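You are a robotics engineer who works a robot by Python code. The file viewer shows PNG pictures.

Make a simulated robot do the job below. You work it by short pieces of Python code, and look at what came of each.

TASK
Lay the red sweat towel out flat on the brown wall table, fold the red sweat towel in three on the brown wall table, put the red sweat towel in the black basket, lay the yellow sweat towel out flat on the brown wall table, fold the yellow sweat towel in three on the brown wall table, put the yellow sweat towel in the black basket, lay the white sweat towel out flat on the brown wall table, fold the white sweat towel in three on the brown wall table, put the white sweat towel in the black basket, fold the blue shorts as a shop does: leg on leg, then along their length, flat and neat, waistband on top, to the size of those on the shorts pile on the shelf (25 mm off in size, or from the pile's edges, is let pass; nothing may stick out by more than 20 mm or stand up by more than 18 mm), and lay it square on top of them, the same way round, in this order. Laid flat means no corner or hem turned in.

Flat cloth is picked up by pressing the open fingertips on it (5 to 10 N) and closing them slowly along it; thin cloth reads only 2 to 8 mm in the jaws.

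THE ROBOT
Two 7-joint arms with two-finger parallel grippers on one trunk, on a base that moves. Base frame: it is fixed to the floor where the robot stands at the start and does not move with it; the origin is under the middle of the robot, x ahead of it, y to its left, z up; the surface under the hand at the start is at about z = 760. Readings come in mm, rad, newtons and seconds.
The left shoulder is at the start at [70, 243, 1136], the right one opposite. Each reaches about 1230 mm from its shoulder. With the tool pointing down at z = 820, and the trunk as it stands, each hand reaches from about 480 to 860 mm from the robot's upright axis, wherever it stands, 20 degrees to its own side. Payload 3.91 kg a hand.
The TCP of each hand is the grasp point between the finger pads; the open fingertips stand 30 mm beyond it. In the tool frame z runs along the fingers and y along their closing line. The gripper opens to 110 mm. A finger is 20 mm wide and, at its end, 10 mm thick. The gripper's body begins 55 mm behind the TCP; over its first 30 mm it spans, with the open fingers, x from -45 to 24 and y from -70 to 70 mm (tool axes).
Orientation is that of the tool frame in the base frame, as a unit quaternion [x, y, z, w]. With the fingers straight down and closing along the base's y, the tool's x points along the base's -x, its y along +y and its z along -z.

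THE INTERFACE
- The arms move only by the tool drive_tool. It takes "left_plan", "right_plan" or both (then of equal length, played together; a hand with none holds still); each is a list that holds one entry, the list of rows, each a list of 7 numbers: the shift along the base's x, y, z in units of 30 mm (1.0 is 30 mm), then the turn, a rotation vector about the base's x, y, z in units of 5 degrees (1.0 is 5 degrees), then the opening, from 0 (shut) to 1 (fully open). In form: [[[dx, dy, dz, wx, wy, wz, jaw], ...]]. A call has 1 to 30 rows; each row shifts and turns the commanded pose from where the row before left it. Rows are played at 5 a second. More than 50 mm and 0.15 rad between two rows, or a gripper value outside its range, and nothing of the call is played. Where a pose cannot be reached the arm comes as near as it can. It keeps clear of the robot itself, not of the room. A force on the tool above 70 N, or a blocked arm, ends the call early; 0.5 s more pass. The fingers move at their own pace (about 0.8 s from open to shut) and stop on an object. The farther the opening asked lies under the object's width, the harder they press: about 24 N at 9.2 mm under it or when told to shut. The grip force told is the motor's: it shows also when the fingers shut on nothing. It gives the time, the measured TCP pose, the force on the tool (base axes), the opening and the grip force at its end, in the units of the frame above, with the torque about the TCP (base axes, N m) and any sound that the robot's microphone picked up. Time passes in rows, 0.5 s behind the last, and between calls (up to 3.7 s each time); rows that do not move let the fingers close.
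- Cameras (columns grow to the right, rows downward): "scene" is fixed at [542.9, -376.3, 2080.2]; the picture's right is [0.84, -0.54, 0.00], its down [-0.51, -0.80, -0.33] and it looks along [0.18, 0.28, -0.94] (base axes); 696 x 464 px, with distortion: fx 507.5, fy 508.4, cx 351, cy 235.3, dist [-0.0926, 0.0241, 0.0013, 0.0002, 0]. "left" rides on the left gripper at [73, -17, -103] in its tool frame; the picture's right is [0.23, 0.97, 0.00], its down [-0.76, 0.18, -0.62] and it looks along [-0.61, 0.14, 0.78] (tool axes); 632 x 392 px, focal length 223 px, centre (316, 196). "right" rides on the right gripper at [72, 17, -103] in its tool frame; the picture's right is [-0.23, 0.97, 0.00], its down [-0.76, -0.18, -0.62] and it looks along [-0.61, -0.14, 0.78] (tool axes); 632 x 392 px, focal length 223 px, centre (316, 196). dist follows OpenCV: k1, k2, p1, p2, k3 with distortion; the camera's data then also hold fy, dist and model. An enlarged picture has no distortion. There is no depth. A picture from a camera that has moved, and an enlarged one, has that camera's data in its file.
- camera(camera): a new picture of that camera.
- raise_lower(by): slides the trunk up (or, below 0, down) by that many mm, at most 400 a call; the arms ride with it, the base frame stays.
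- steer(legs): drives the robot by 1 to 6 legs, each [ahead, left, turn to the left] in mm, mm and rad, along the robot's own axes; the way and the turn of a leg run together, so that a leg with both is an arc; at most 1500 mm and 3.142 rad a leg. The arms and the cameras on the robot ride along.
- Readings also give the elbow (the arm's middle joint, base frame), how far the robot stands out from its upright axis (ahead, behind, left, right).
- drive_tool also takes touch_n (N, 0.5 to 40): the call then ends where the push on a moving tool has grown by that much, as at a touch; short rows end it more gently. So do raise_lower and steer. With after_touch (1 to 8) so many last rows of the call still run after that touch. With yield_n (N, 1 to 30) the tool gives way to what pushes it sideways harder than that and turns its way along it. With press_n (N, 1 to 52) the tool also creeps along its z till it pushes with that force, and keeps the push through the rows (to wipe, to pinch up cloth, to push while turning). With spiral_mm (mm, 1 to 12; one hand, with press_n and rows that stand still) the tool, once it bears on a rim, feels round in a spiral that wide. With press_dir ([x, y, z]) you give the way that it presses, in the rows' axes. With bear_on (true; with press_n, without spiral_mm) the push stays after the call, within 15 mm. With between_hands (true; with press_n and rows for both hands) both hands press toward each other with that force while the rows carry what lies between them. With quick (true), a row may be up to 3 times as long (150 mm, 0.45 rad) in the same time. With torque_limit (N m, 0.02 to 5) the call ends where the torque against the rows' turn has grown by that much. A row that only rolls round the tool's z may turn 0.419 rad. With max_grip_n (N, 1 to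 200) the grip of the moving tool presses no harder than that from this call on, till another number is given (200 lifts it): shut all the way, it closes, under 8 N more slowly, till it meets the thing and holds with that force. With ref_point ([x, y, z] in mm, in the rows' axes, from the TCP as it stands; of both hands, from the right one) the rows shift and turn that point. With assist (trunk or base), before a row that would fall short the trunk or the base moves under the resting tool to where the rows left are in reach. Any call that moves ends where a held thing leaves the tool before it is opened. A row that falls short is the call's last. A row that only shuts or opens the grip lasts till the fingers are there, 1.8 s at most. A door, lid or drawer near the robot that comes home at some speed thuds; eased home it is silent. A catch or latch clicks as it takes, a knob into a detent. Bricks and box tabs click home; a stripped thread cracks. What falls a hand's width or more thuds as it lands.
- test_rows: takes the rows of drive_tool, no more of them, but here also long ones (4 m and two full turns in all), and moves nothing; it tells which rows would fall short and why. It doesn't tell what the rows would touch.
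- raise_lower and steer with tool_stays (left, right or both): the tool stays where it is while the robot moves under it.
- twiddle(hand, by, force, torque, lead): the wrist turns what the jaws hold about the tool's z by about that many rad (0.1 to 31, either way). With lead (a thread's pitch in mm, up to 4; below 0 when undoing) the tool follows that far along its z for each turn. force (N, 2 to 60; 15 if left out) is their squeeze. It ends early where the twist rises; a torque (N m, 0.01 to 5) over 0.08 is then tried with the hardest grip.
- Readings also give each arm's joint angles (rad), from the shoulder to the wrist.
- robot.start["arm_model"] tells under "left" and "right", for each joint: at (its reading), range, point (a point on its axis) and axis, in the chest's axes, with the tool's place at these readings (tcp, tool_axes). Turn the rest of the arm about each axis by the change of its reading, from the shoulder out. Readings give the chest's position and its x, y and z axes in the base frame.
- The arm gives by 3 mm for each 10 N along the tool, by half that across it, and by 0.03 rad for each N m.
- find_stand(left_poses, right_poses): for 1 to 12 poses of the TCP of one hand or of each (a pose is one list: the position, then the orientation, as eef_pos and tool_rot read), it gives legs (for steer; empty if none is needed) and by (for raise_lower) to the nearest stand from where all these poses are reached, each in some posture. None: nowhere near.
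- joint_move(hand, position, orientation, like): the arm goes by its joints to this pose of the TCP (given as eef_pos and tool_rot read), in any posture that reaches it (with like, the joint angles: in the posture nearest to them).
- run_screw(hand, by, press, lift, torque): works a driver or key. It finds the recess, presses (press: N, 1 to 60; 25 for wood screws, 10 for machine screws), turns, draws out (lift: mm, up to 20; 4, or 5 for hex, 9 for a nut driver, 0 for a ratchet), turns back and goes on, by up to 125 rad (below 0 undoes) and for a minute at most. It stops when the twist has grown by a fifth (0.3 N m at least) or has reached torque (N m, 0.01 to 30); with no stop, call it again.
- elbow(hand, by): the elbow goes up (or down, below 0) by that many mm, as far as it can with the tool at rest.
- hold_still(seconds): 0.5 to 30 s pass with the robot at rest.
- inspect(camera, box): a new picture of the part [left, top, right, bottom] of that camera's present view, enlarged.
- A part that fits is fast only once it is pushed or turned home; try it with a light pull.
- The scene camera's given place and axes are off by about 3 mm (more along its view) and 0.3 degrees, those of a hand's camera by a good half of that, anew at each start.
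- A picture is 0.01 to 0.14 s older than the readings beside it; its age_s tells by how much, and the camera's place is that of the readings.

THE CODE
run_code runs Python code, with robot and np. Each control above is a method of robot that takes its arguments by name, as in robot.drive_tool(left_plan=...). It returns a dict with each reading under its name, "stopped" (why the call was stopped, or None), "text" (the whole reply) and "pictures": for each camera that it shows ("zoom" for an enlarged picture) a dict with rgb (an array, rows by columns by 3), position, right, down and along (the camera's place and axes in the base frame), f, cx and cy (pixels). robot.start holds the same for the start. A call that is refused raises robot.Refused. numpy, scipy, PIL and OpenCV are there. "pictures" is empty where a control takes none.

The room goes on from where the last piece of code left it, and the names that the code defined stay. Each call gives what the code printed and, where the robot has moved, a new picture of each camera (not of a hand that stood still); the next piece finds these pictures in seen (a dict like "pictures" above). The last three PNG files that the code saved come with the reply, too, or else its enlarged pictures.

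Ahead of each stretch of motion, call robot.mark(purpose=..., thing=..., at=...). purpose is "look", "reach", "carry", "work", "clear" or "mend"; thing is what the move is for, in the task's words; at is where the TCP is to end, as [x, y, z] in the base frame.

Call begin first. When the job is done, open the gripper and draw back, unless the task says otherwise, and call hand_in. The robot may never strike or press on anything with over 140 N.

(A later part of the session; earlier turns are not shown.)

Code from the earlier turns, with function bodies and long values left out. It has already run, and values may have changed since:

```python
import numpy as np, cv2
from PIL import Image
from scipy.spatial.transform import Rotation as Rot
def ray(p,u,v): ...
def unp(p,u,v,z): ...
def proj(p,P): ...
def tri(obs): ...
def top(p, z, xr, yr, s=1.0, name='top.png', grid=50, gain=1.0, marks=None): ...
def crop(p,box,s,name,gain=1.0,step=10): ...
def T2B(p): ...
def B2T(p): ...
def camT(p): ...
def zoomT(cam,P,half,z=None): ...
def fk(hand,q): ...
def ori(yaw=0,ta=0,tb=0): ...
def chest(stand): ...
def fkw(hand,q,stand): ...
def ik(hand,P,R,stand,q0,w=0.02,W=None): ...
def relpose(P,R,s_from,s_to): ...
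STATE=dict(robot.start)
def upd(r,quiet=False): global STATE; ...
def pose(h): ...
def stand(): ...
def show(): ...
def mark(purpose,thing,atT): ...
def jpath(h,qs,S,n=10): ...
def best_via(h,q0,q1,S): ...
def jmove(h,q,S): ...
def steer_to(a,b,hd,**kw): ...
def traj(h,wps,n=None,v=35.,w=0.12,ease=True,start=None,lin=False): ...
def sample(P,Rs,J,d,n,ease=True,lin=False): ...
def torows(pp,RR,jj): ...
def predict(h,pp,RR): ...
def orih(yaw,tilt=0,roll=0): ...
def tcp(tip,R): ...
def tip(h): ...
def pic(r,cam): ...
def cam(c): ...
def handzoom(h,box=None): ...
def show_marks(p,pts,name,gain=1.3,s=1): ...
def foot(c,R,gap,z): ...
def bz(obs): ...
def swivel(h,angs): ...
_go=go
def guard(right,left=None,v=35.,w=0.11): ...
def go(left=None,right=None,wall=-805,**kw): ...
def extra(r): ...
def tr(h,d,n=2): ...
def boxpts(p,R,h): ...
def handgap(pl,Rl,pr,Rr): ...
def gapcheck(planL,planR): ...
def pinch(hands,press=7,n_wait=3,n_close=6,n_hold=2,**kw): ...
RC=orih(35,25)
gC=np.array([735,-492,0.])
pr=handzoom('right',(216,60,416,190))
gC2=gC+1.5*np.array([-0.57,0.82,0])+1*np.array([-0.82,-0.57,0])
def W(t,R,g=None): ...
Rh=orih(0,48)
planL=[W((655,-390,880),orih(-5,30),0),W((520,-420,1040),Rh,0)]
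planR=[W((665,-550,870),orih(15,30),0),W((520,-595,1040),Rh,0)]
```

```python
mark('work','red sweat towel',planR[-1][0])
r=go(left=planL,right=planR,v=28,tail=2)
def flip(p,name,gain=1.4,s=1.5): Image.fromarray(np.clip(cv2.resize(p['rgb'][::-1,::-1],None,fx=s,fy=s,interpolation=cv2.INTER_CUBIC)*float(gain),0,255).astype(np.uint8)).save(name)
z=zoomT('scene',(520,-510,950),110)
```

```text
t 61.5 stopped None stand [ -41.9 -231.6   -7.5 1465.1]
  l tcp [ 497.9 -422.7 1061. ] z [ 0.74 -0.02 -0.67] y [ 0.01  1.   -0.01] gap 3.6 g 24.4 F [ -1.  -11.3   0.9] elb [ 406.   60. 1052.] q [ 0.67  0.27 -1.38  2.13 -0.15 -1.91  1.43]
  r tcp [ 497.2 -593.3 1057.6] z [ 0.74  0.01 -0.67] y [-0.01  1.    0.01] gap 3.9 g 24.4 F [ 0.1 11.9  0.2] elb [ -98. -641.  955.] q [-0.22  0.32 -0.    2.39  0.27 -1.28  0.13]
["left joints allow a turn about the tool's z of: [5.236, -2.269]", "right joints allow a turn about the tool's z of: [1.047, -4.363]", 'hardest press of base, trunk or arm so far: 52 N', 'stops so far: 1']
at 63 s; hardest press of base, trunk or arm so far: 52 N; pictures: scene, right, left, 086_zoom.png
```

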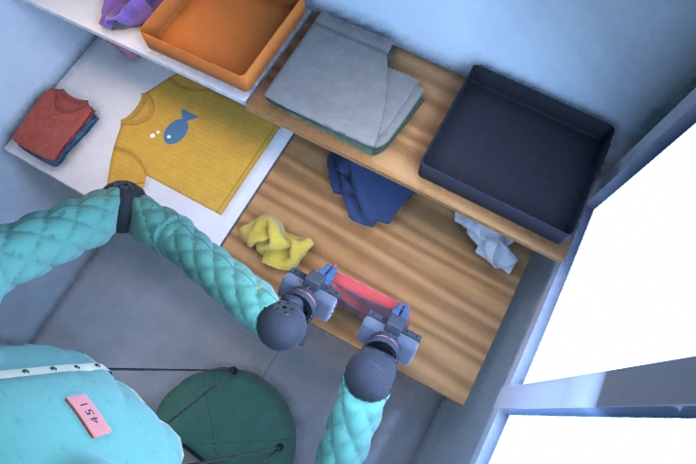

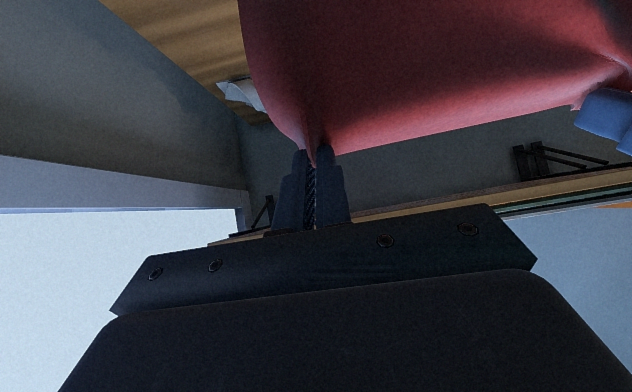

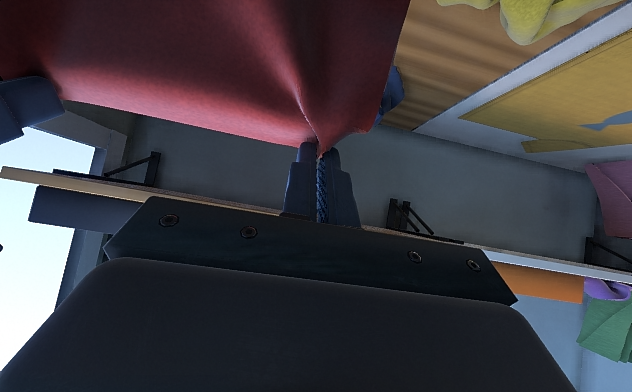

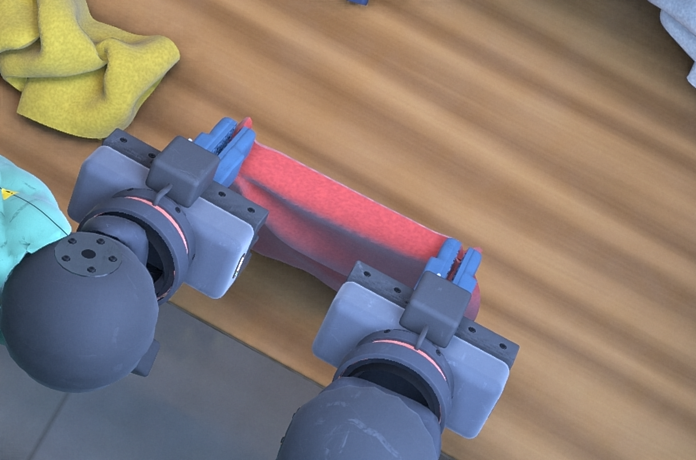

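```python
def both(path,bc,half,g=0):
    """path: (a,z,tilt) for the tips; hands at bc +- half"""
    return ([W((a,bc+half,z),orih(0,t),g) for a,z,t in path],[W((a,bc-half,z),orih(0,t),g) for a,z,t in path])
path=[(455,1015,44),(445,950,38),(540,850,30),(650,790,27),(688,772,27)]
planL,planR=both(path,-508,81)
go(left=planL,right=planR,dry=True)
```

```text
right arm reaches b -694
left pred q min [ 0.51  0.21 -1.43  1.43 -0.17 -1.97  1.31] max [ 0.64  0.26 -1.25  2.14  0.2  -1.35  1.5 ] err 0 0 elbow b 34.0 70.0 end [ 392.   34. 1038.]
   wrist-shelf 206.0
right pred q min [-0.39  0.22 -0.17  1.63  0.21 -1.3   0.05] max [ 0.1   0.33  0.03  2.44  0.28 -1.22  0.12] err 0 0 elbow b -640.0 -603.0 end [  74. -603.  942.]
   wrist-shelf 206.0
rows 15
every row is in reach
at 63 s; hardest press of base, trunk or arm so far: 52 N; pictures: scene
```

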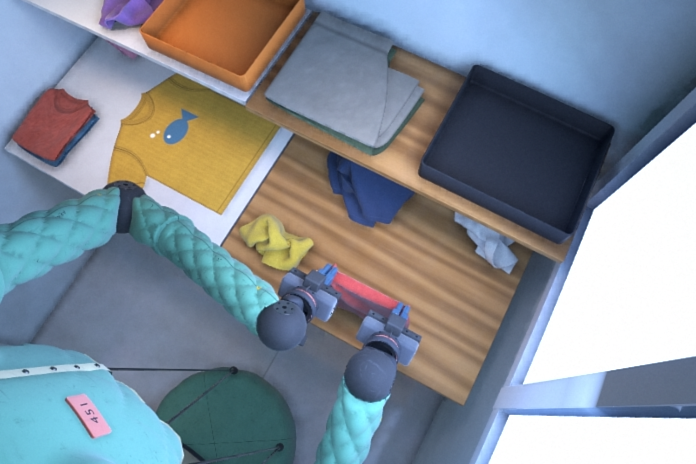

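```python
path=[(450,1010,44),(440,950,38),(540,850,30),(650,790,27),(688,773,27)]
planL,planR=both(path,-508,78.5)
mark('work','red sweat towel',planR[-1][0])
r=go(left=planL,right=planR,v=24,tail=1)
print(tip('left'),tip('right'))
z=zoomT('scene',(580,-510,770),110)
```

```text
t 63.9 stopped stopped in row 3 (right hand): the arm was blocked (forearm on something outside); the commanded pose is now the measured one stand [ -41.9 -231.6   -7.5 1465.2]
  l tcp [ 483.3 -424.2 1060.1] z [ 0.73 -0.02 -0.68] y [ 0.01  1.   -0.02] gap 3.6 g 24.1 F [-1.1 -5.8  1.3] elb [ 399.   56. 1046.] q [ 0.65  0.26 -1.38  2.15 -0.16 -1.93  1.44]
  r tcp [ 484.1 -591.4 1060.5] z [ 0.74  0.02 -0.67] y [-0.01  1.    0.02] gap 3.9 g 24.0 F [0.  6.7 0. ] elb [-112. -642.  958.] q [-0.24  0.32  0.01  2.41  0.28 -1.29  0.13]
["left joints allow a turn about the tool's z of: [5.236, -2.269]", "right joints allow a turn about the tool's z of: [1.047, -4.363]", 'the right forearm leant on something, up to 34 N', 'hardest press of base, trunk or arm so far: 52 N', 'stops so far: 2', 'stopped in row 3 (right hand): the arm was blocked (forearm on something outside); the commanded pose is now the measured one']
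[ 505.33 -424.77 1039.76] [ 506.31 -590.84 1040.37]
at 65 s; hardest press of base, trunk or arm so far: 52 N; pictures: scene, right, left, 092_zoom.png
```

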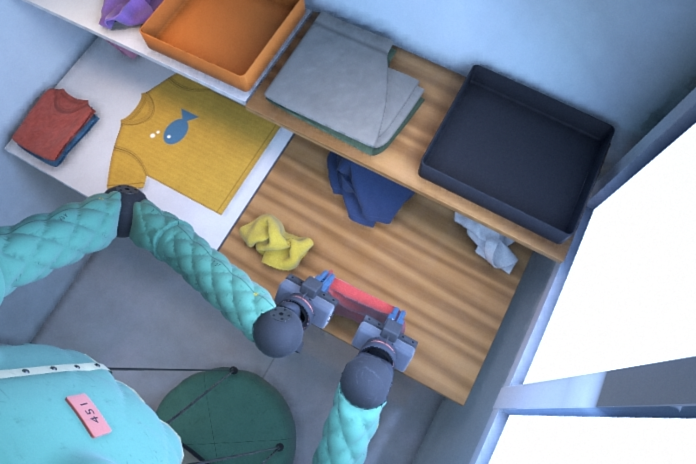

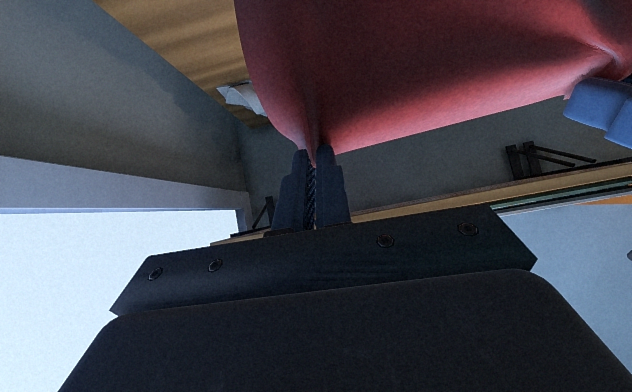

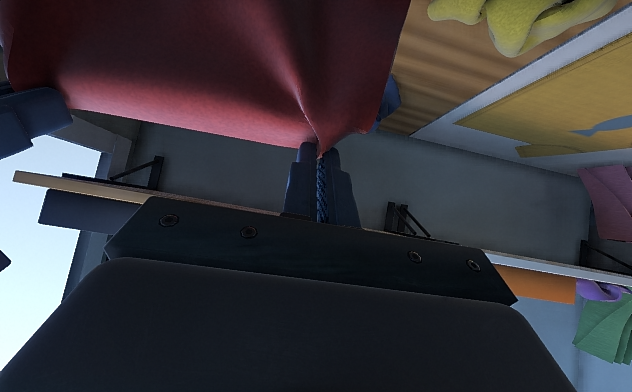

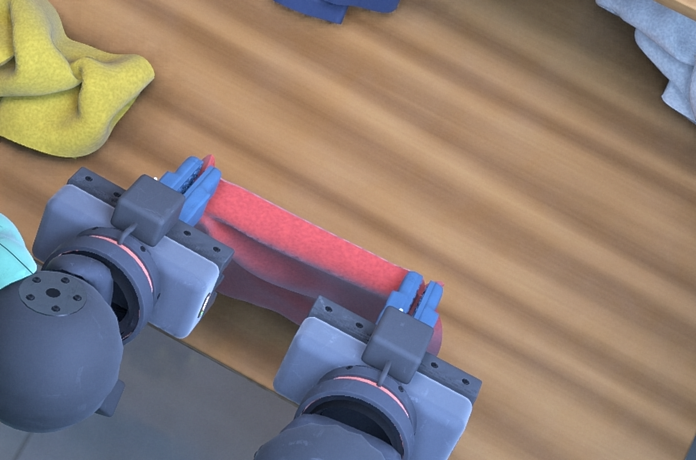

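```python
def guard(right,v=35.,w=0.11):
    t=traj('right',right,v=v,w=w); pp,RR,_=sample(*t,max(6,int(t[3].sum())),False)
    S=stand(); q=np.array(STATE['right_joint angles']); m=0; ea=[]
    for i in range(1,len(pp)):
        q,e,er=ik('right',pp[i],RR[i].as_matrix(),S,q,w=0.01); p,R,pts=fkw('right',q,S)
        c=p+R@np.array([73,17,-103.]); ea.append(pts[3][0])
        m=min(m,pts[3][1]-55,pts[5][1]-50,c[1]-30,(p+R@[0,75,-70])[1],(p+R@[0,-75,-70])[1])
    return m,np.array(ea)
CMD={}
_traj=traj
def traj(h,wps,v=35.,w=0.12,**kw):
    st=CMD.get(h)
    if st is not None:
        p,R=pose(h)
        if np.linalg.norm(p-st[0])>6: st=None
    return _traj(h,wps,v=v,w=w,start=st)
def go(left=None,right=None,wall=-800,back=-70,**kw):
    if right:
        m,ea=guard(right)
        if kw.get('dry'): print('right arm reaches b',round(m),'elbow a',ea.round())
        elif m<wall or ea.min()<back: raise RuntimeError('too near: wall %d back %d'%(m,ea.min()))
    ends={h:traj(h,wp) for h,wp in (('left',left),('right',right)) if wp}
    r=_go(left=left,right=right,**kw)
    if r is not None:
        for h,t in ends.items():
            CMD[h]=None if (r['stopped'] or 'press_n' in kw or 'out of reach' in r['text']) else (t[0][-1],t[1][-1])
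    return r
_pinch=pinch
def pinch(hands,**kw):
    r=_pinch(hands,**kw)
    for h in ([hands] if isinstance(hands,str) else hands): CMD[h]=None
    return r
path=[(488,1015,33),(485,965,25),(565,865,25),(655,790,27),(688,773,27)]
planL,planR=both(path,-508,80)
go(left=planL,right=planR,dry=True)
```

```text
right arm reaches b -712 elbow a [-101.  -85.  -76.  -78.  -68.  -47.  -25.   -6.   17.   42.   74.]
left pred q min [ 0.52  0.19 -1.37  1.43 -0.12 -1.96  1.28] max [ 0.63  0.24 -1.21  2.12  0.17 -1.36  1.43] err 0 0 elbow b 30.0 60.0 end [ 380.   30. 1029.]
   wrist-shelf 205.0
right pred q min [-0.24  0.24 -0.19  1.63  0.22 -1.62  0.07] max [ 0.11  0.35  0.01  2.4   0.3  -1.22  0.16] err 0 0 elbow b -658.0 -612.0 end [  74. -612.  944.]
   wrist-shelf 205.0
rows 14
every row is in reach
at 66 s; hardest press of base, trunk or arm so far: 52 N; pictures: scene
```

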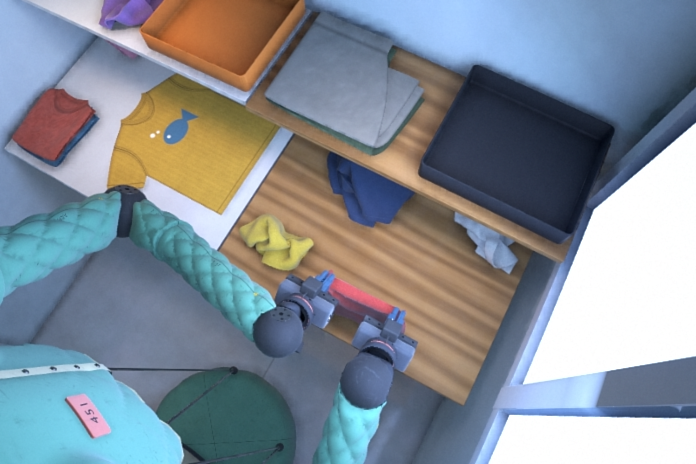

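```python
path=[(494,1015,32),(492,965,24),(568,865,25),(655,790,27),(688,773,27)]
planL,planR=both(path,-508,80)
mark('work','red sweat towel',planR[-1][0])
r=go(left=planL,right=planR,v=24,tail=1,back=-110)
print(tip('left'),tip('right'))
z=zoomT('scene',(580,-510,770),110)
```

```text
t 70.2 stopped None stand [ -41.9 -231.6   -7.5 1465.1]
  l tcp [ 673.2 -426.6  799.3] z [ 0.46  0.01 -0.89] y [-0.  1.  0.] gap 3.4 g 23.8 F [-0.5 -1.2  0.7] elb [ 380.   35. 1029.] q [ 0.6   0.21 -1.2   1.46  0.16 -1.37  1.28]
  r tcp [ 673.5 -587.4  800.5] z [ 0.45  0.01 -0.89] y [-0.    1.    0.01] gap 3.9 g 23.9 F [-0.1  1.7  0.1] elb [  75. -619.  946.] q [ 0.12  0.24 -0.2   1.65  0.23 -1.23  0.08]
["left joints allow a turn about the tool's z of: [5.236, -2.094]", "right joints allow a turn about the tool's z of: [1.222, -4.887]", 'the right forearm leant on something, up to 19 N', 'hardest press of base, trunk or arm so far: 52 N', 'stops so far: 2']
[ 687.02 -426.37  772.68] [ 686.97 -587.22  773.71]
at 72 s; hardest press of base, trunk or arm so far: 52 N; pictures: scene, right, left, 098_zoom.png
```

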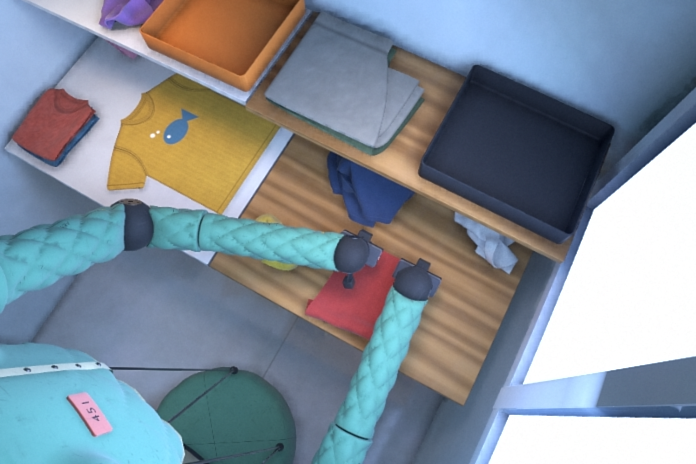

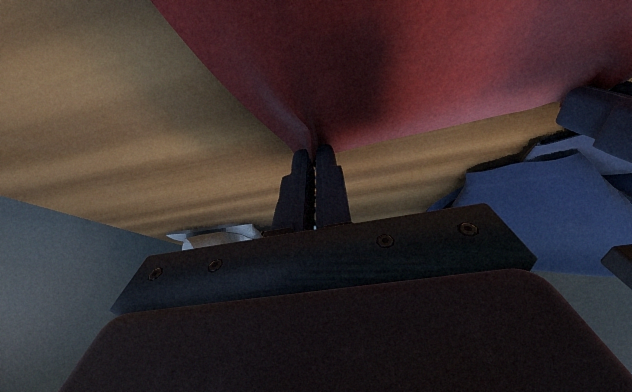

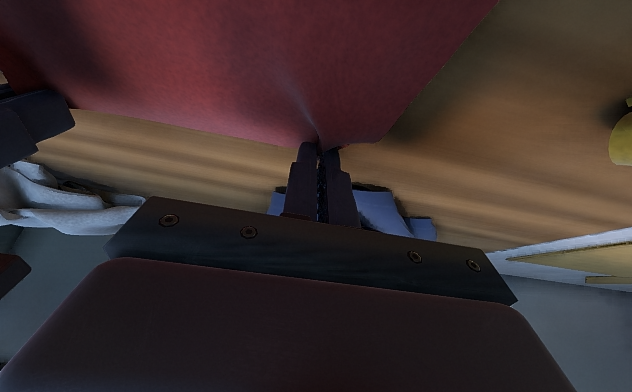

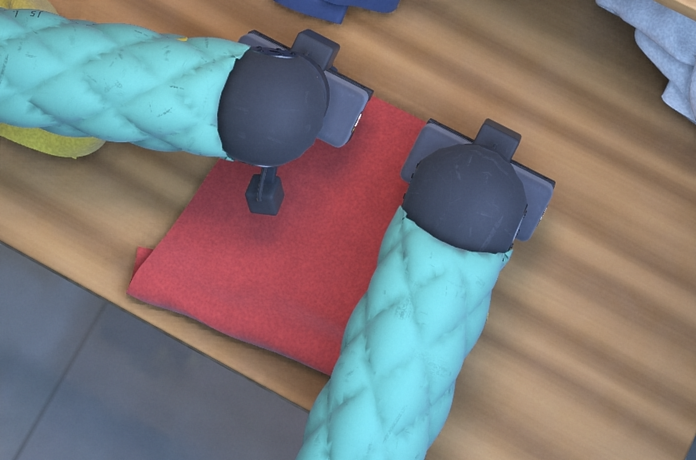

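```python
z=zoomT('scene',(480,-470,770),60)
top(z,766,(420,560),(-600,-360),4,'top.png',20)
```

```text
at 72 s; hardest press of base, trunk or arm so far: 52 N; pictures: top.png
```

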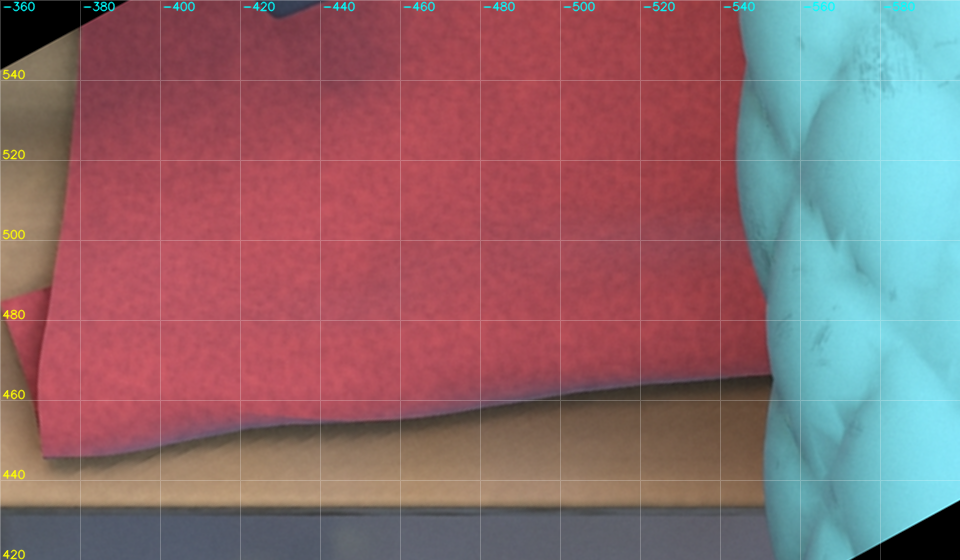

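```python
path1=[(650,880,27),(560,1060,30),(490,1090,27),(452,1080,22)]
planL,planR=both(path1,-540,80)
path2=[(448,1000,16),(500,930,18),(620,830,25),(742,773,27)]
planL2,planR2=both(path2,-555,80)
go(left=planL+planL2,right=planR+planR2,dry=True)
```

```text
right arm reaches b -756 elbow a [ 66.  59.  53.  47.  43.  41.  40.  37.  28.  19.  -2. -27. -38. -57.
 -68. -61. -48. -37. -23.  -6.  13.  38.  65.  95. 127.]
left pred q min [ 0.6   0.13 -1.55  1.24  0.17 -2.    1.28] max [ 0.95  0.21 -1.16  2.11  0.62 -1.22  1.79] err 0 0 elbow b -22.0 28.0 end [ 479.  -22. 1120.]
   wrist-shelf 165.0
right pred q min [-0.15  0.25 -0.19  1.49  0.23 -1.94  0.01] max [ 0.21  0.43  0.05  2.44  0.48 -1.19  0.21] err 0 0 elbow b -701.0 -622.0 end [ 127. -628.  959.]
   wrist-shelf 165.0
rows 28
every row is in reach
at 72 s; hardest press of base, trunk or arm so far: 52 N; pictures: scene
```

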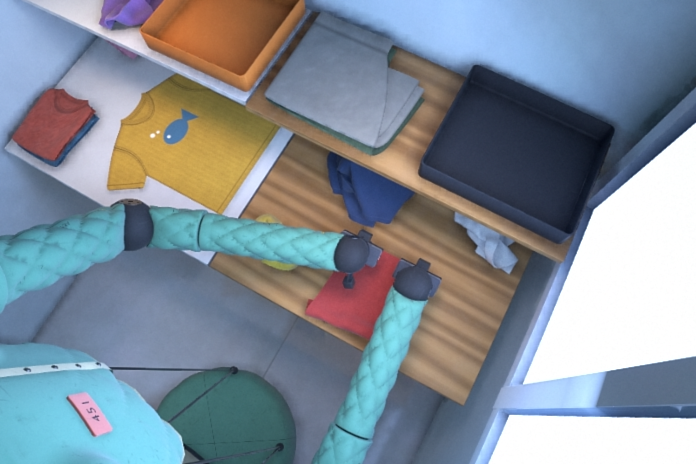

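```python
path1=[(650,880,27),(560,1060,32),(495,1090,30),(458,1082,26)]
planL,planR=both(path1,-535,80)
mark('mend','red sweat towel',planR[-1][0])
r=go(left=planL,right=planR,v=28,tail=2)
z=zoomT('scene',(440,-510,880),110)
```

```text
t 77.0 stopped None stand [ -41.9 -231.6   -7.5 1464.8]
  l tcp [ 444.6 -454.2 1108.3] z [ 0.44  0.01 -0.9 ] y [-0.    1.    0.01] gap 3.6 g 24.7 F [-0.4 -0.9  0.1] elb [ 498.    5. 1146.] q [ 0.93  0.19 -1.45  2.15  0.53 -2.04  1.78]
  r tcp [ 443.5 -614.2 1110. ] z [ 0.44  0.   -0.9 ] y [-0.  1.  0.] gap 3.9 g 24.1 F [0.2 1.4 0. ] elb [ -31. -691.  965.] q [-0.07  0.4   0.04  2.48  0.44 -1.88  0.2 ]
["left joints allow a turn about the tool's z of: [5.585, -1.222]", "right joints allow a turn about the tool's z of: [3.316, -4.014]", 'hardest press of base, trunk or arm so far: 52 N', 'stops so far: 2']
at 78 s; hardest press of base, trunk or arm so far: 52 N; pictures: scene, right, left, 106_zoom.png
```

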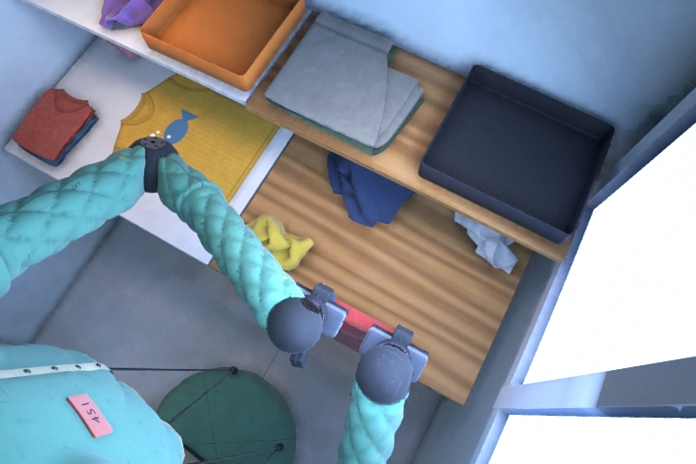

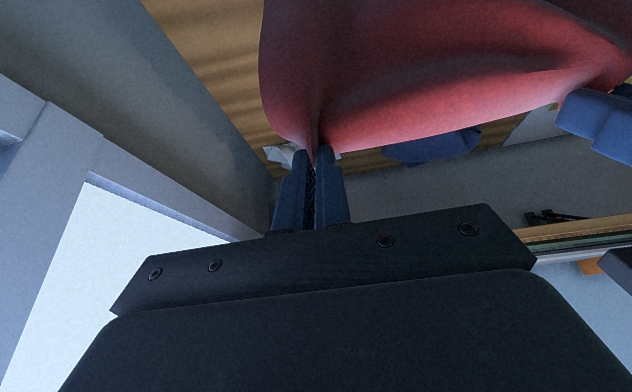

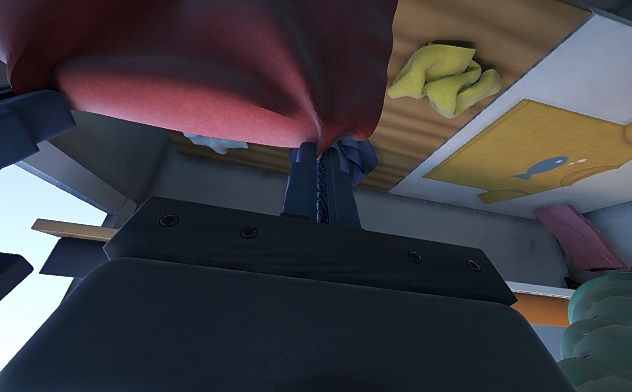

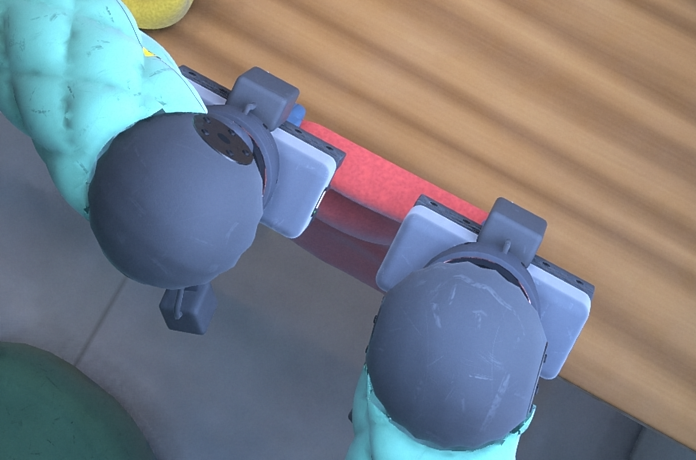

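```python
print(unp(z,340,264,790))
path2=[(456,1000,19),(505,930,19),(620,830,25),(744,773,27)]
planL2,planR2=both(path2,-550,80)
mark('work','red sweat towel',planR2[-1][0])
r=go(left=planL2,right=planR2,v=24,tail=1,back=-75)
print(tip('left'),tip('right'))
z=zoomT('scene',(590,-540,770),110)
```

```text
[ 424.33 -510.4   790.  ]
t 84.1 stopped None stand [ -41.9 -231.6   -7.5 1465.3]
  l tcp [ 729.4 -469.1  799.5] z [ 0.46  0.01 -0.89] y [-0.01  1.    0.01] gap 3.6 g 23.9 F [-0.7 -0.6  0.8] elb [ 502.  -15. 1153.] q [ 0.96  0.15 -1.65  1.28  0.5  -1.2   1.55]
  r tcp [ 728.9 -628.5  800.4] z [ 0.45  0.   -0.89] y [-0.01  1.    0.  ] gap 3.9 g 24.5 F [-0.   1.   0.1] elb [ 128. -626.  959.] q [ 0.22  0.24 -0.17  1.51  0.26 -1.21  0.02]
["left joints allow a turn about the tool's z of: [5.061, -2.094]", "right joints allow a turn about the tool's z of: [1.396, -4.712]", 'hardest press of base, trunk or arm so far: 52 N', 'stops so far: 2']
[ 743.09 -468.85  772.8 ] [ 742.32 -628.41  773.57]
at 85 s; hardest press of base, trunk or arm so far: 52 N; pictures: scene, right, left, 110_zoom.png
```

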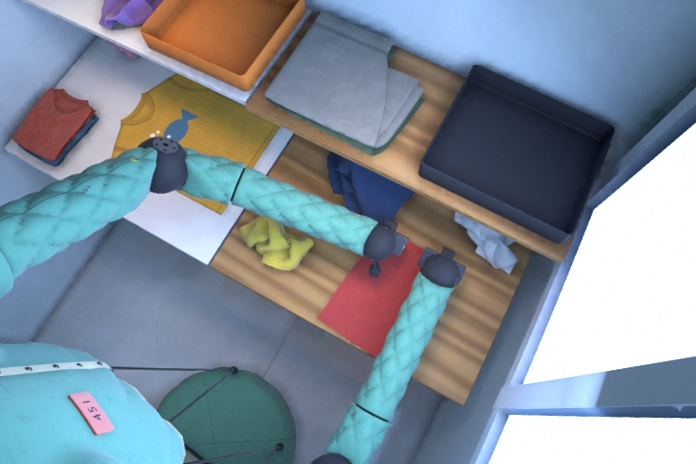

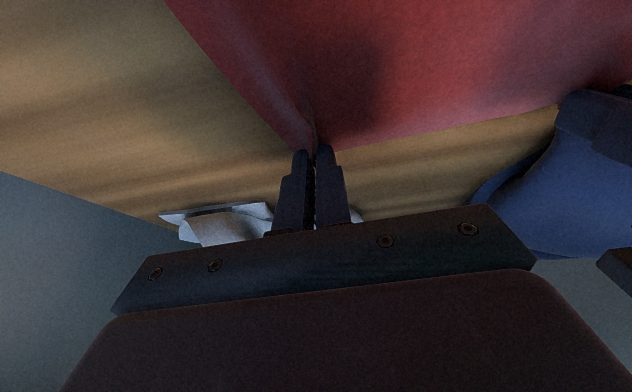

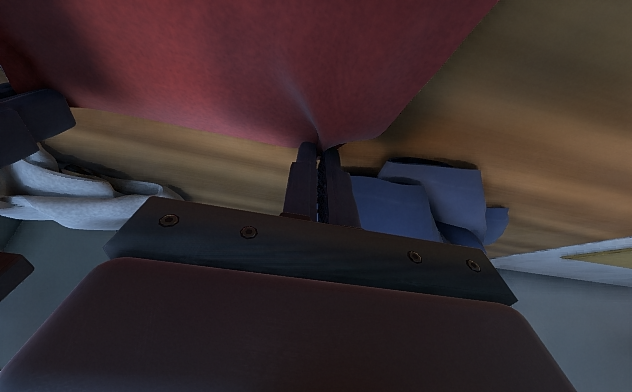

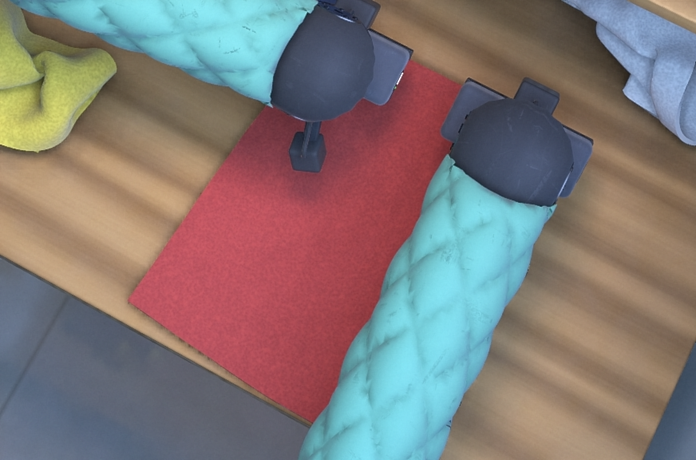

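```python
top(z,764,(410,780),(-700,-380),2.5,'top.png',20)
pl=cam('left'); pr=cam('right')
top(pl,765,(660,790),(-640,-400),3,'l.png',20,1.5); top(pr,765,(660,790),(-700,-460),3,'r.png',20,1.5)
```

```text
at 85 s; hardest press of base, trunk or arm so far: 52 N; pictures: top.png, l.png, r.png
```

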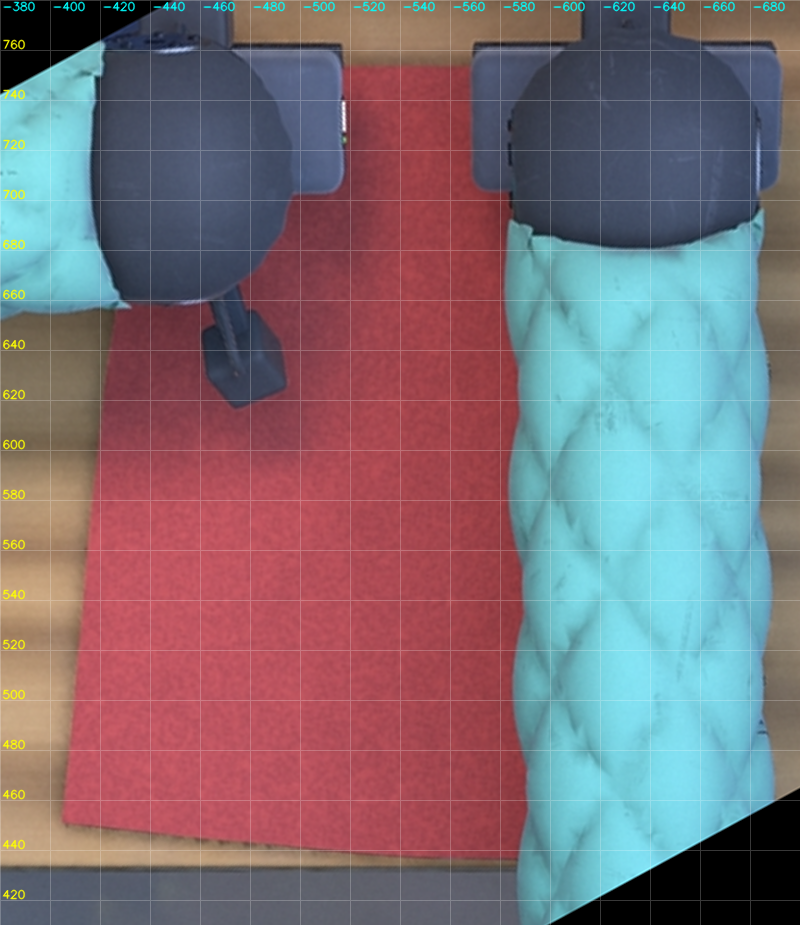

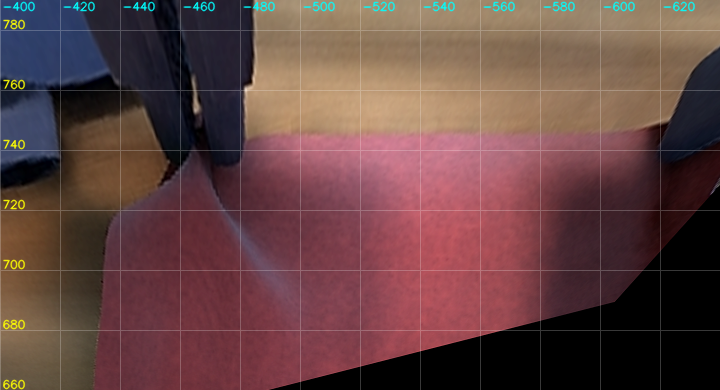

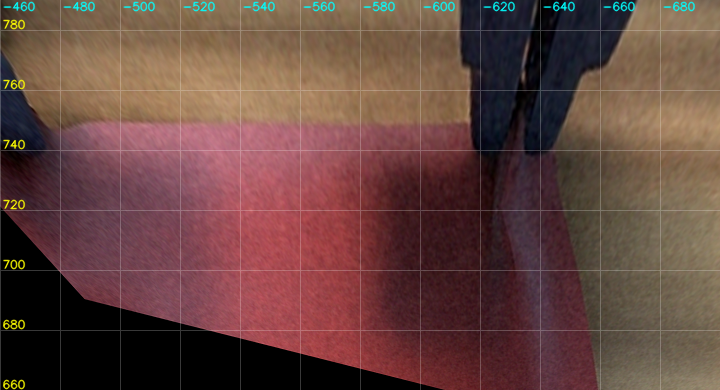

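```python
R27=orih(0,27)
planL=[W((755,-469,771),R27,0),W((755,-449,770),R27,44),W((755,-445,800),orih(-5,22),40)]
planR=[W((755,-629,771),R27,0),W((755,-649,770),R27,44),W((755,-653,800),orih(5,22),40)]
mark('work','red sweat towel',planR[0][0])
go(left=planL[:1],right=planR[:1],v=8,ease=False,quiet=True)
mark('clear','red sweat towel',planR[-1][0])
go(left=planL[1:2],right=planR[1:2],n=5,ease=False,quiet=True)
r=go(left=planL[2:],right=planR[2:],v=15,ease=False)
z=zoomT('scene',(600,-545,770),110)
pl=cam('left'); pr=cam('right')
top(pl,764,(640,800),(-640,-380),3,'l.png',20,1.5); top(pr,764,(640,800),(-720,-460),3,'r.png',20,1.5); top(z,764,(410,800),(-720,-380),2.2,'top.png',20)
```

```text
["left joints allow a turn about the tool's z of: [4.887, -2.094]", "right joints allow a turn about the tool's z of: [1.396, -4.712]", 'hardest press of base, trunk or arm so far: 52 N', 'stops so far: 2']
["left joints allow a turn about the tool's z of: [5.061, -2.094]", "right joints allow a turn about the tool's z of: [1.571, -4.712]", 'hardest press of base, trunk or arm so far: 52 N', 'stops so far: 2']
t 88.2 stopped None stand [ -42.  -231.5   -7.5 1465.4]
  l tcp [ 743.2 -442.9  827.3] z [ 0.38 -0.03 -0.92] y [0.09 1.   0.01] gap 41.7 g 0.1 F [0.2 0.7 0.3] elb [ 516.   20. 1173.] q [ 1.    0.22 -1.62  1.34  0.63 -1.19  1.39]
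  r tcp [ 742.6 -652.9  828.8] z [ 0.37  0.04 -0.93] y [-0.09  1.    0.01] gap 41.2 g 0.1 F [ 0.1  0.2 -0.1] elb [ 157. -655.  977.] q [ 0.29  0.29 -0.18  1.49  0.36 -1.33 -0.07]
["left joints allow a turn about the tool's z of: [4.712, -2.269]", "right joints allow a turn about the tool's z of: [1.745, -3.491]", 'hardest press of base, trunk or arm so far: 52 N', 'stops so far: 2']
at 88 s; hardest press of base, trunk or arm so far: 52 N; pictures: scene, right, left, l.png, r.png, top.png
```

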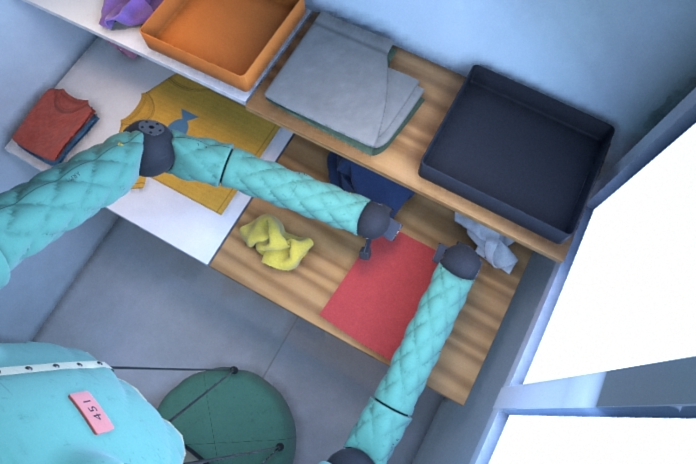

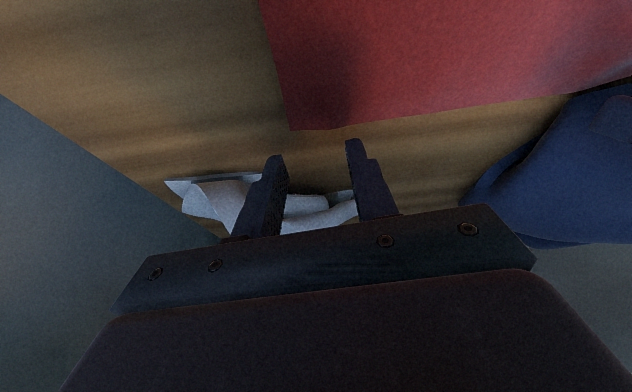

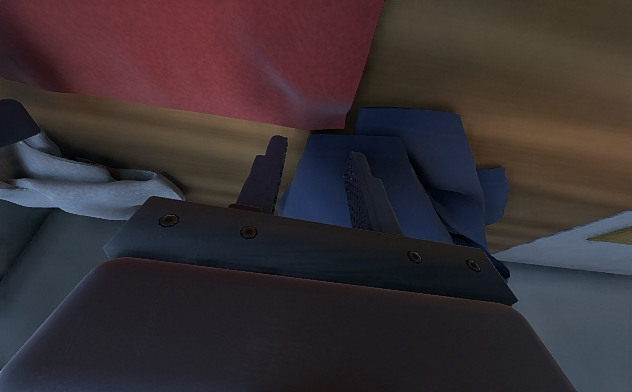

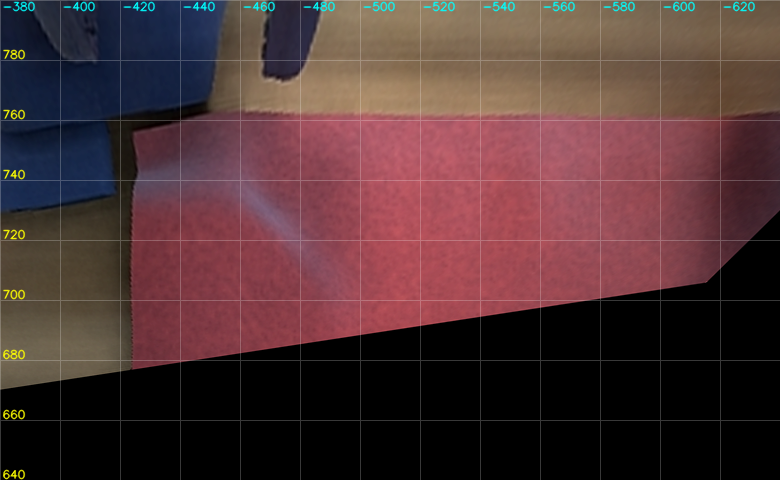

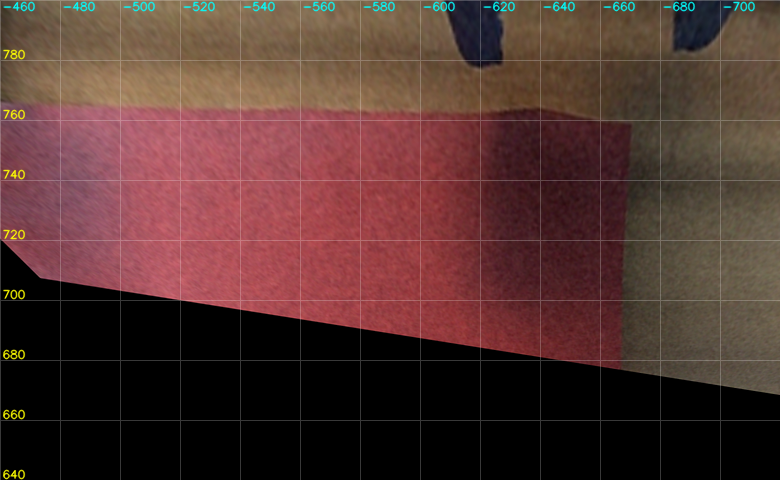

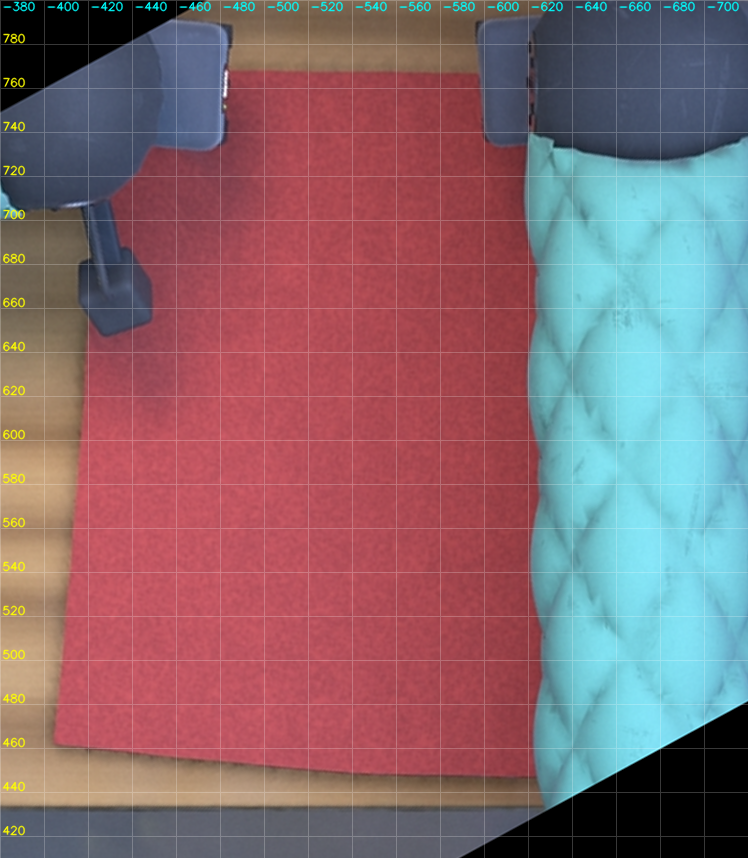

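```python
za=handzoom('right',(492,10,632,110)); zb_=handzoom('left',(230,50,410,160))
flip(za,'r.png',1.6,1.2); flip(zb_,'l.png',1.6,1.2)
```

```text
at 88 s; hardest press of base, trunk or arm so far: 52 N; pictures: r.png, l.png
```

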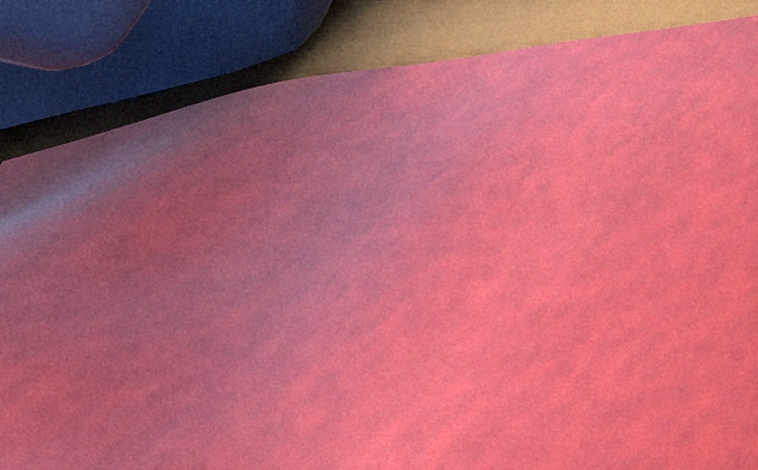

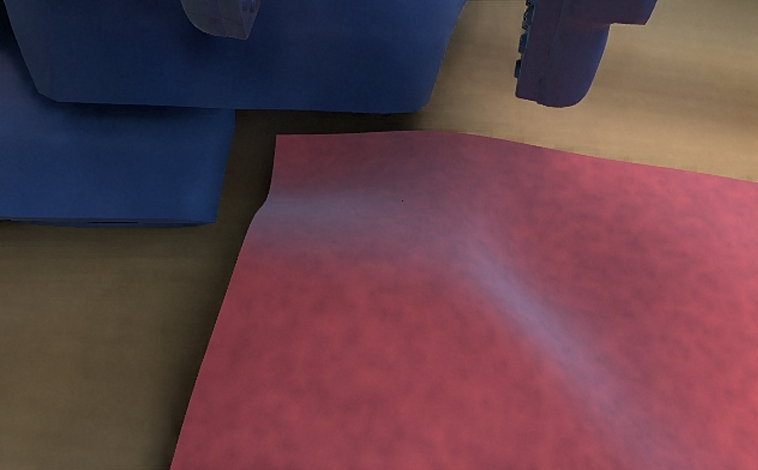

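```python
def shelfd(P):
    P=np.atleast_2d(P); return np.hypot(np.clip(738-P[:,0],0,None),np.maximum(np.clip(1090-P[:,2],0,None),np.clip(P[:,2]-1115,0,None)))
def predict(h,pp,RR):
    S=stand(); q=np.array(STATE[h+'_joint angles']); Q=[];E=[];er=[];dd=[];cz=[]
    for i in range(1,len(pp)):
        q,e,e2=ik(h,pp[i],RR[i].as_matrix(),S,q,w=0.01); p,R,pts=fkw(h,q,S); Q.append(q);E.append(pts[3]);er.append((e,e2))
        w=p-195*R[:,2]; s=np.linspace(0,1,25)[:,None]
        dd.append(min(shelfd(pts[3]+s*(w-pts[3])).min()-48,shelfd(pts[3])[0]-58,shelfd(pts[1]+s*(pts[3]-pts[1])).min()-62))
        cz.append(boxpts(p,R,h)[:,2].min())
    Q=np.array(Q);E=np.array(E)
    print(h,'q min',Q.min(0),'max',Q.max(0),'err',np.max(er,0).round(),'elbow end',E[-1].round(),'arm-shelf gap',round(min(dd)),'lowest body z',round(min(cz)))
def orif(h,t=0,yaw=0):
    """jaws closing along a, camera on the outer side; fingers lean toward +a by t"""
    return Rot.from_euler('z',yaw,degrees=True).as_matrix()@ori(-90 if h=='left' else 90,t)
planL=[W((734,-436,780),orif('left'),34)]; planR=[W((737,-658,780),orif('right'),34)]
arc=[(725,766,0),(700,797,5),(662,820,15),(625,808,24),(602,786,28)]
fL=[W((a,-437,z),orif('left',t),0) for a,z,t in arc]; fR=[W((a,-657,z),orif('right',t),0) for a,z,t in arc]
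go(left=planL+fL,right=planR+fR,dry=True)
```

```text
right arm reaches b -874 elbow a [163. 168. 174. 180. 187. 194. 201. 208. 215. 222. 229. 236. 243. 234.
 197. 153. 107.  59.  21.]
left q min [ 0.99  0.16 -1.96  1.14  0.53 -1.27 -0.32] max [ 1.16  0.24 -1.63  1.61  1.26 -1.06  1.33] err [0. 0.] elbow end [ 538.   23. 1208.] arm-shelf gap 10 lowest body z 828
right q min [ 0.08  0.31 -0.61  1.24  0.38 -1.51 -1.36] max [ 0.54  0.69 -0.19  1.77  0.68 -1.06 -0.12] err [0. 0.] elbow end [  22. -819. 1042.] arm-shelf gap 30 lowest body z 828
rows 22
every row is in reach
at 88 s; hardest press of base, trunk or arm so far: 52 N; pictures: scene
```

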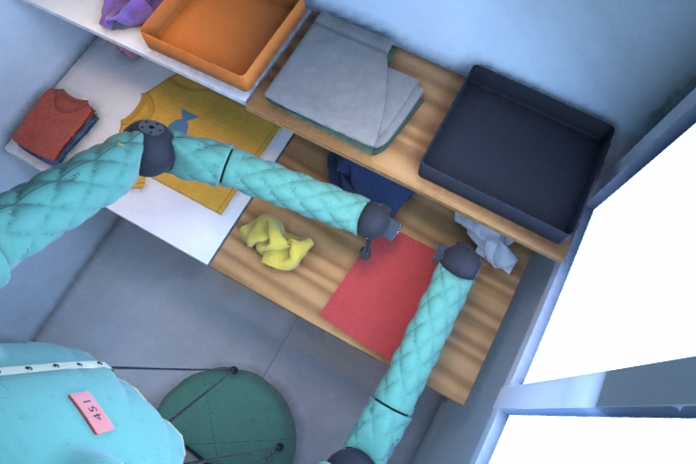

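```python
YAW={'left':-90,'right':-90}
def orif(h,t=0,yaw=0): return Rot.from_euler('z',yaw,degrees=True).as_matrix()@ori(YAW[h],t)
for yl in (-90,90):
    YAW['left']=yl
    planL=[W((734,-436,780),orif('left'),34)]; planR=[W((737,-658,780),orif('right'),34)]
    fL=[W((a,-437,z),orif('left',t),0) for a,z,t in arc]; fR=[W((a,-657,z),orif('right',t),0) for a,z,t in arc]
    go(left=planL+fL,right=planR+fR,dry=True); gapcheck(planL+fL,planR+fR)
print(swivel('left',range(-60,10,10)))
print(swivel('left',range(0,70,10)))
```

```text
right arm reaches b -730 elbow a [162. 166. 171. 177. 183. 189. 196. 203. 211. 218. 226. 234. 241. 249.
 256. 242. 210. 171. 129.  83.  44.]
left q min [ 0.99  0.16 -1.96  1.13  0.53 -1.27 -0.34] max [ 1.16  0.24 -1.63  1.61  1.26 -1.06  1.34] err [0. 0.] elbow end [ 538.   23. 1209.] arm-shelf gap 10 lowest body z 828
right q min [ 0.01 -0.11 -0.17  1.26 -0.13 -1.67 -0.04] max [ 0.43  0.29  0.28  1.79  0.35 -1.32  1.26] err [0. 0.] elbow end [  44. -436.  927.] arm-shelf gap 30 lowest body z 828
rows 24
every row is in reach
hand gaps [67, 70, 67, 63, 71, 55, 44, 53, 66, 74, 77, 75, 75, 75, 75]
right arm reaches b -730 elbow a [162. 166. 171. 177. 183. 189. 196. 203. 211. 218. 226. 234. 241. 249.
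 256. 242. 210. 171. 129.  83.  44.]
left q min [ 0.61  0.08 -1.61  1.08  0.15 -1.48  1.41] max [ 0.98  0.21 -1.18  1.57  0.76 -1.18  2.99] err [0. 0.] elbow end [ 382.   34. 1031.] arm-shelf gap 29 lowest body z 828
right q min [ 0.01 -0.11 -0.17  1.26 -0.13 -1.67 -0.04] max [ 0.43  0.29  0.28  1.79  0.35 -1.32  1.26] err [0. 0.] elbow end [  44. -436.  927.] arm-shelf gap 30 lowest body z 828
rows 24
every row is in reach
hand gaps [67, 70, 62, 58, 33, 14, 1, 1, 2, 5, 20, 20, 20, 20, 20]
[(-60, array([310., -71., 990.])), (-50, array([ 346.,  -39., 1006.])), (-40, array([ 383.,  -12., 1030.])), (-30, array([ 420.,    8., 1059.])), (-20, array([ 455.,   20., 1094.])), (-10, array([ 488.,   25., 1133.])), (0, array([ 518.,   23., 1174.]))]
[(0, array([ 518.,   23., 1174.])), (10, array([ 543.,   13., 1217.])), (20, array([ 563.,   -5., 1261.])), (30, array([ 578.,  -29., 1303.])), (40, array([ 586.,  -60., 1344.])), (50, array([ 588.,  -95., 1380.])), (60, array([ 584., -135., 1412.]))]
at 88 s; hardest press of base, trunk or arm so far: 52 N; pictures: scene
```

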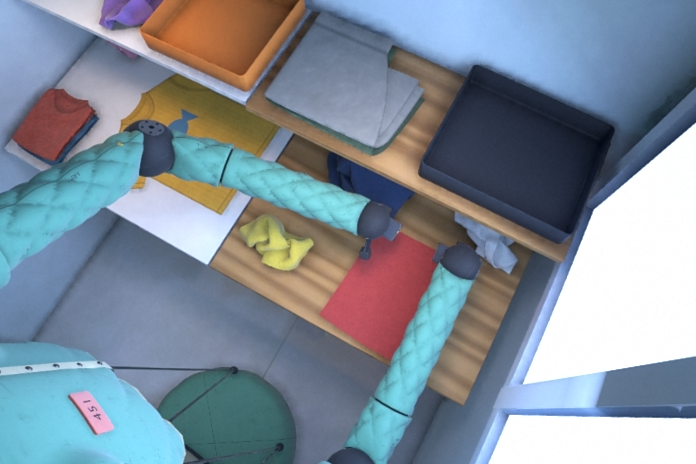

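```python
YAW={'left':-90,'right':-90}
mark('reach','red sweat towel',(734,-436,810))
r=upd(robot.elbow(hand='left',by=-150)); extra(r); CMD['left']=None
planL=[W((734,-436,782),orif('left'),34)]; planR=[W((737,-658,782),orif('right'),34)]
fL=[W((a,-437,z),orif('left',t),0) for a,z,t in arc]; fR=[W((a,-657,z),orif('right',t),0) for a,z,t in arc]
go(left=planL+fL,right=planR+fR,dry=True)
```

```text
t 89.9 stopped None stand [ -41.9 -231.6   -7.5 1465.7]
  l tcp [ 742.1 -443.4  826.3] z [ 0.38 -0.03 -0.93] y [0.09 1.   0.01] gap 41.7 g 0.1 F [-0.3  0.9  0.1] elb [ 367.  -24. 1020.] q [ 0.56  0.09 -0.93  1.33  0.18 -1.38  0.92]
  r tcp [ 742.1 -653.2  828.7] z [ 0.37  0.04 -0.93] y [-0.09  1.    0.01] gap 41.2 g 0.1 F [ 0.1  0.2 -0.2] elb [ 158. -654.  977.] q [ 0.29  0.29 -0.18  1.48  0.36 -1.32 -0.07]
['hardest press of base, trunk or arm so far: 52 N', 'stops so far: 2']
right arm reaches b -730 elbow a [162. 166. 171. 177. 183. 189. 196. 203. 211. 219. 226. 234. 242. 249.
 257. 242. 211. 172. 129.  83.  44.]
left q min [ 0.56  0.08 -1.4   1.14  0.19 -1.47 -0.53] max [ 0.8   0.27 -0.94  1.61  0.79 -1.36  0.89] err [0. 0.] elbow end [ 401.   64. 1049.] arm-shelf gap 30 lowest body z 828
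right q min [ 0.01 -0.11 -0.17  1.26 -0.13 -1.68 -0.04] max [ 0.43  0.29  0.28  1.79  0.35 -1.32  1.26] err [0. 0.] elbow end [  44. -436.  927.] arm-shelf gap 29 lowest body z 828
rows 24
every row is in reach
at 90 s; hardest press of base, trunk or arm so far: 52 N; pictures: scene
```

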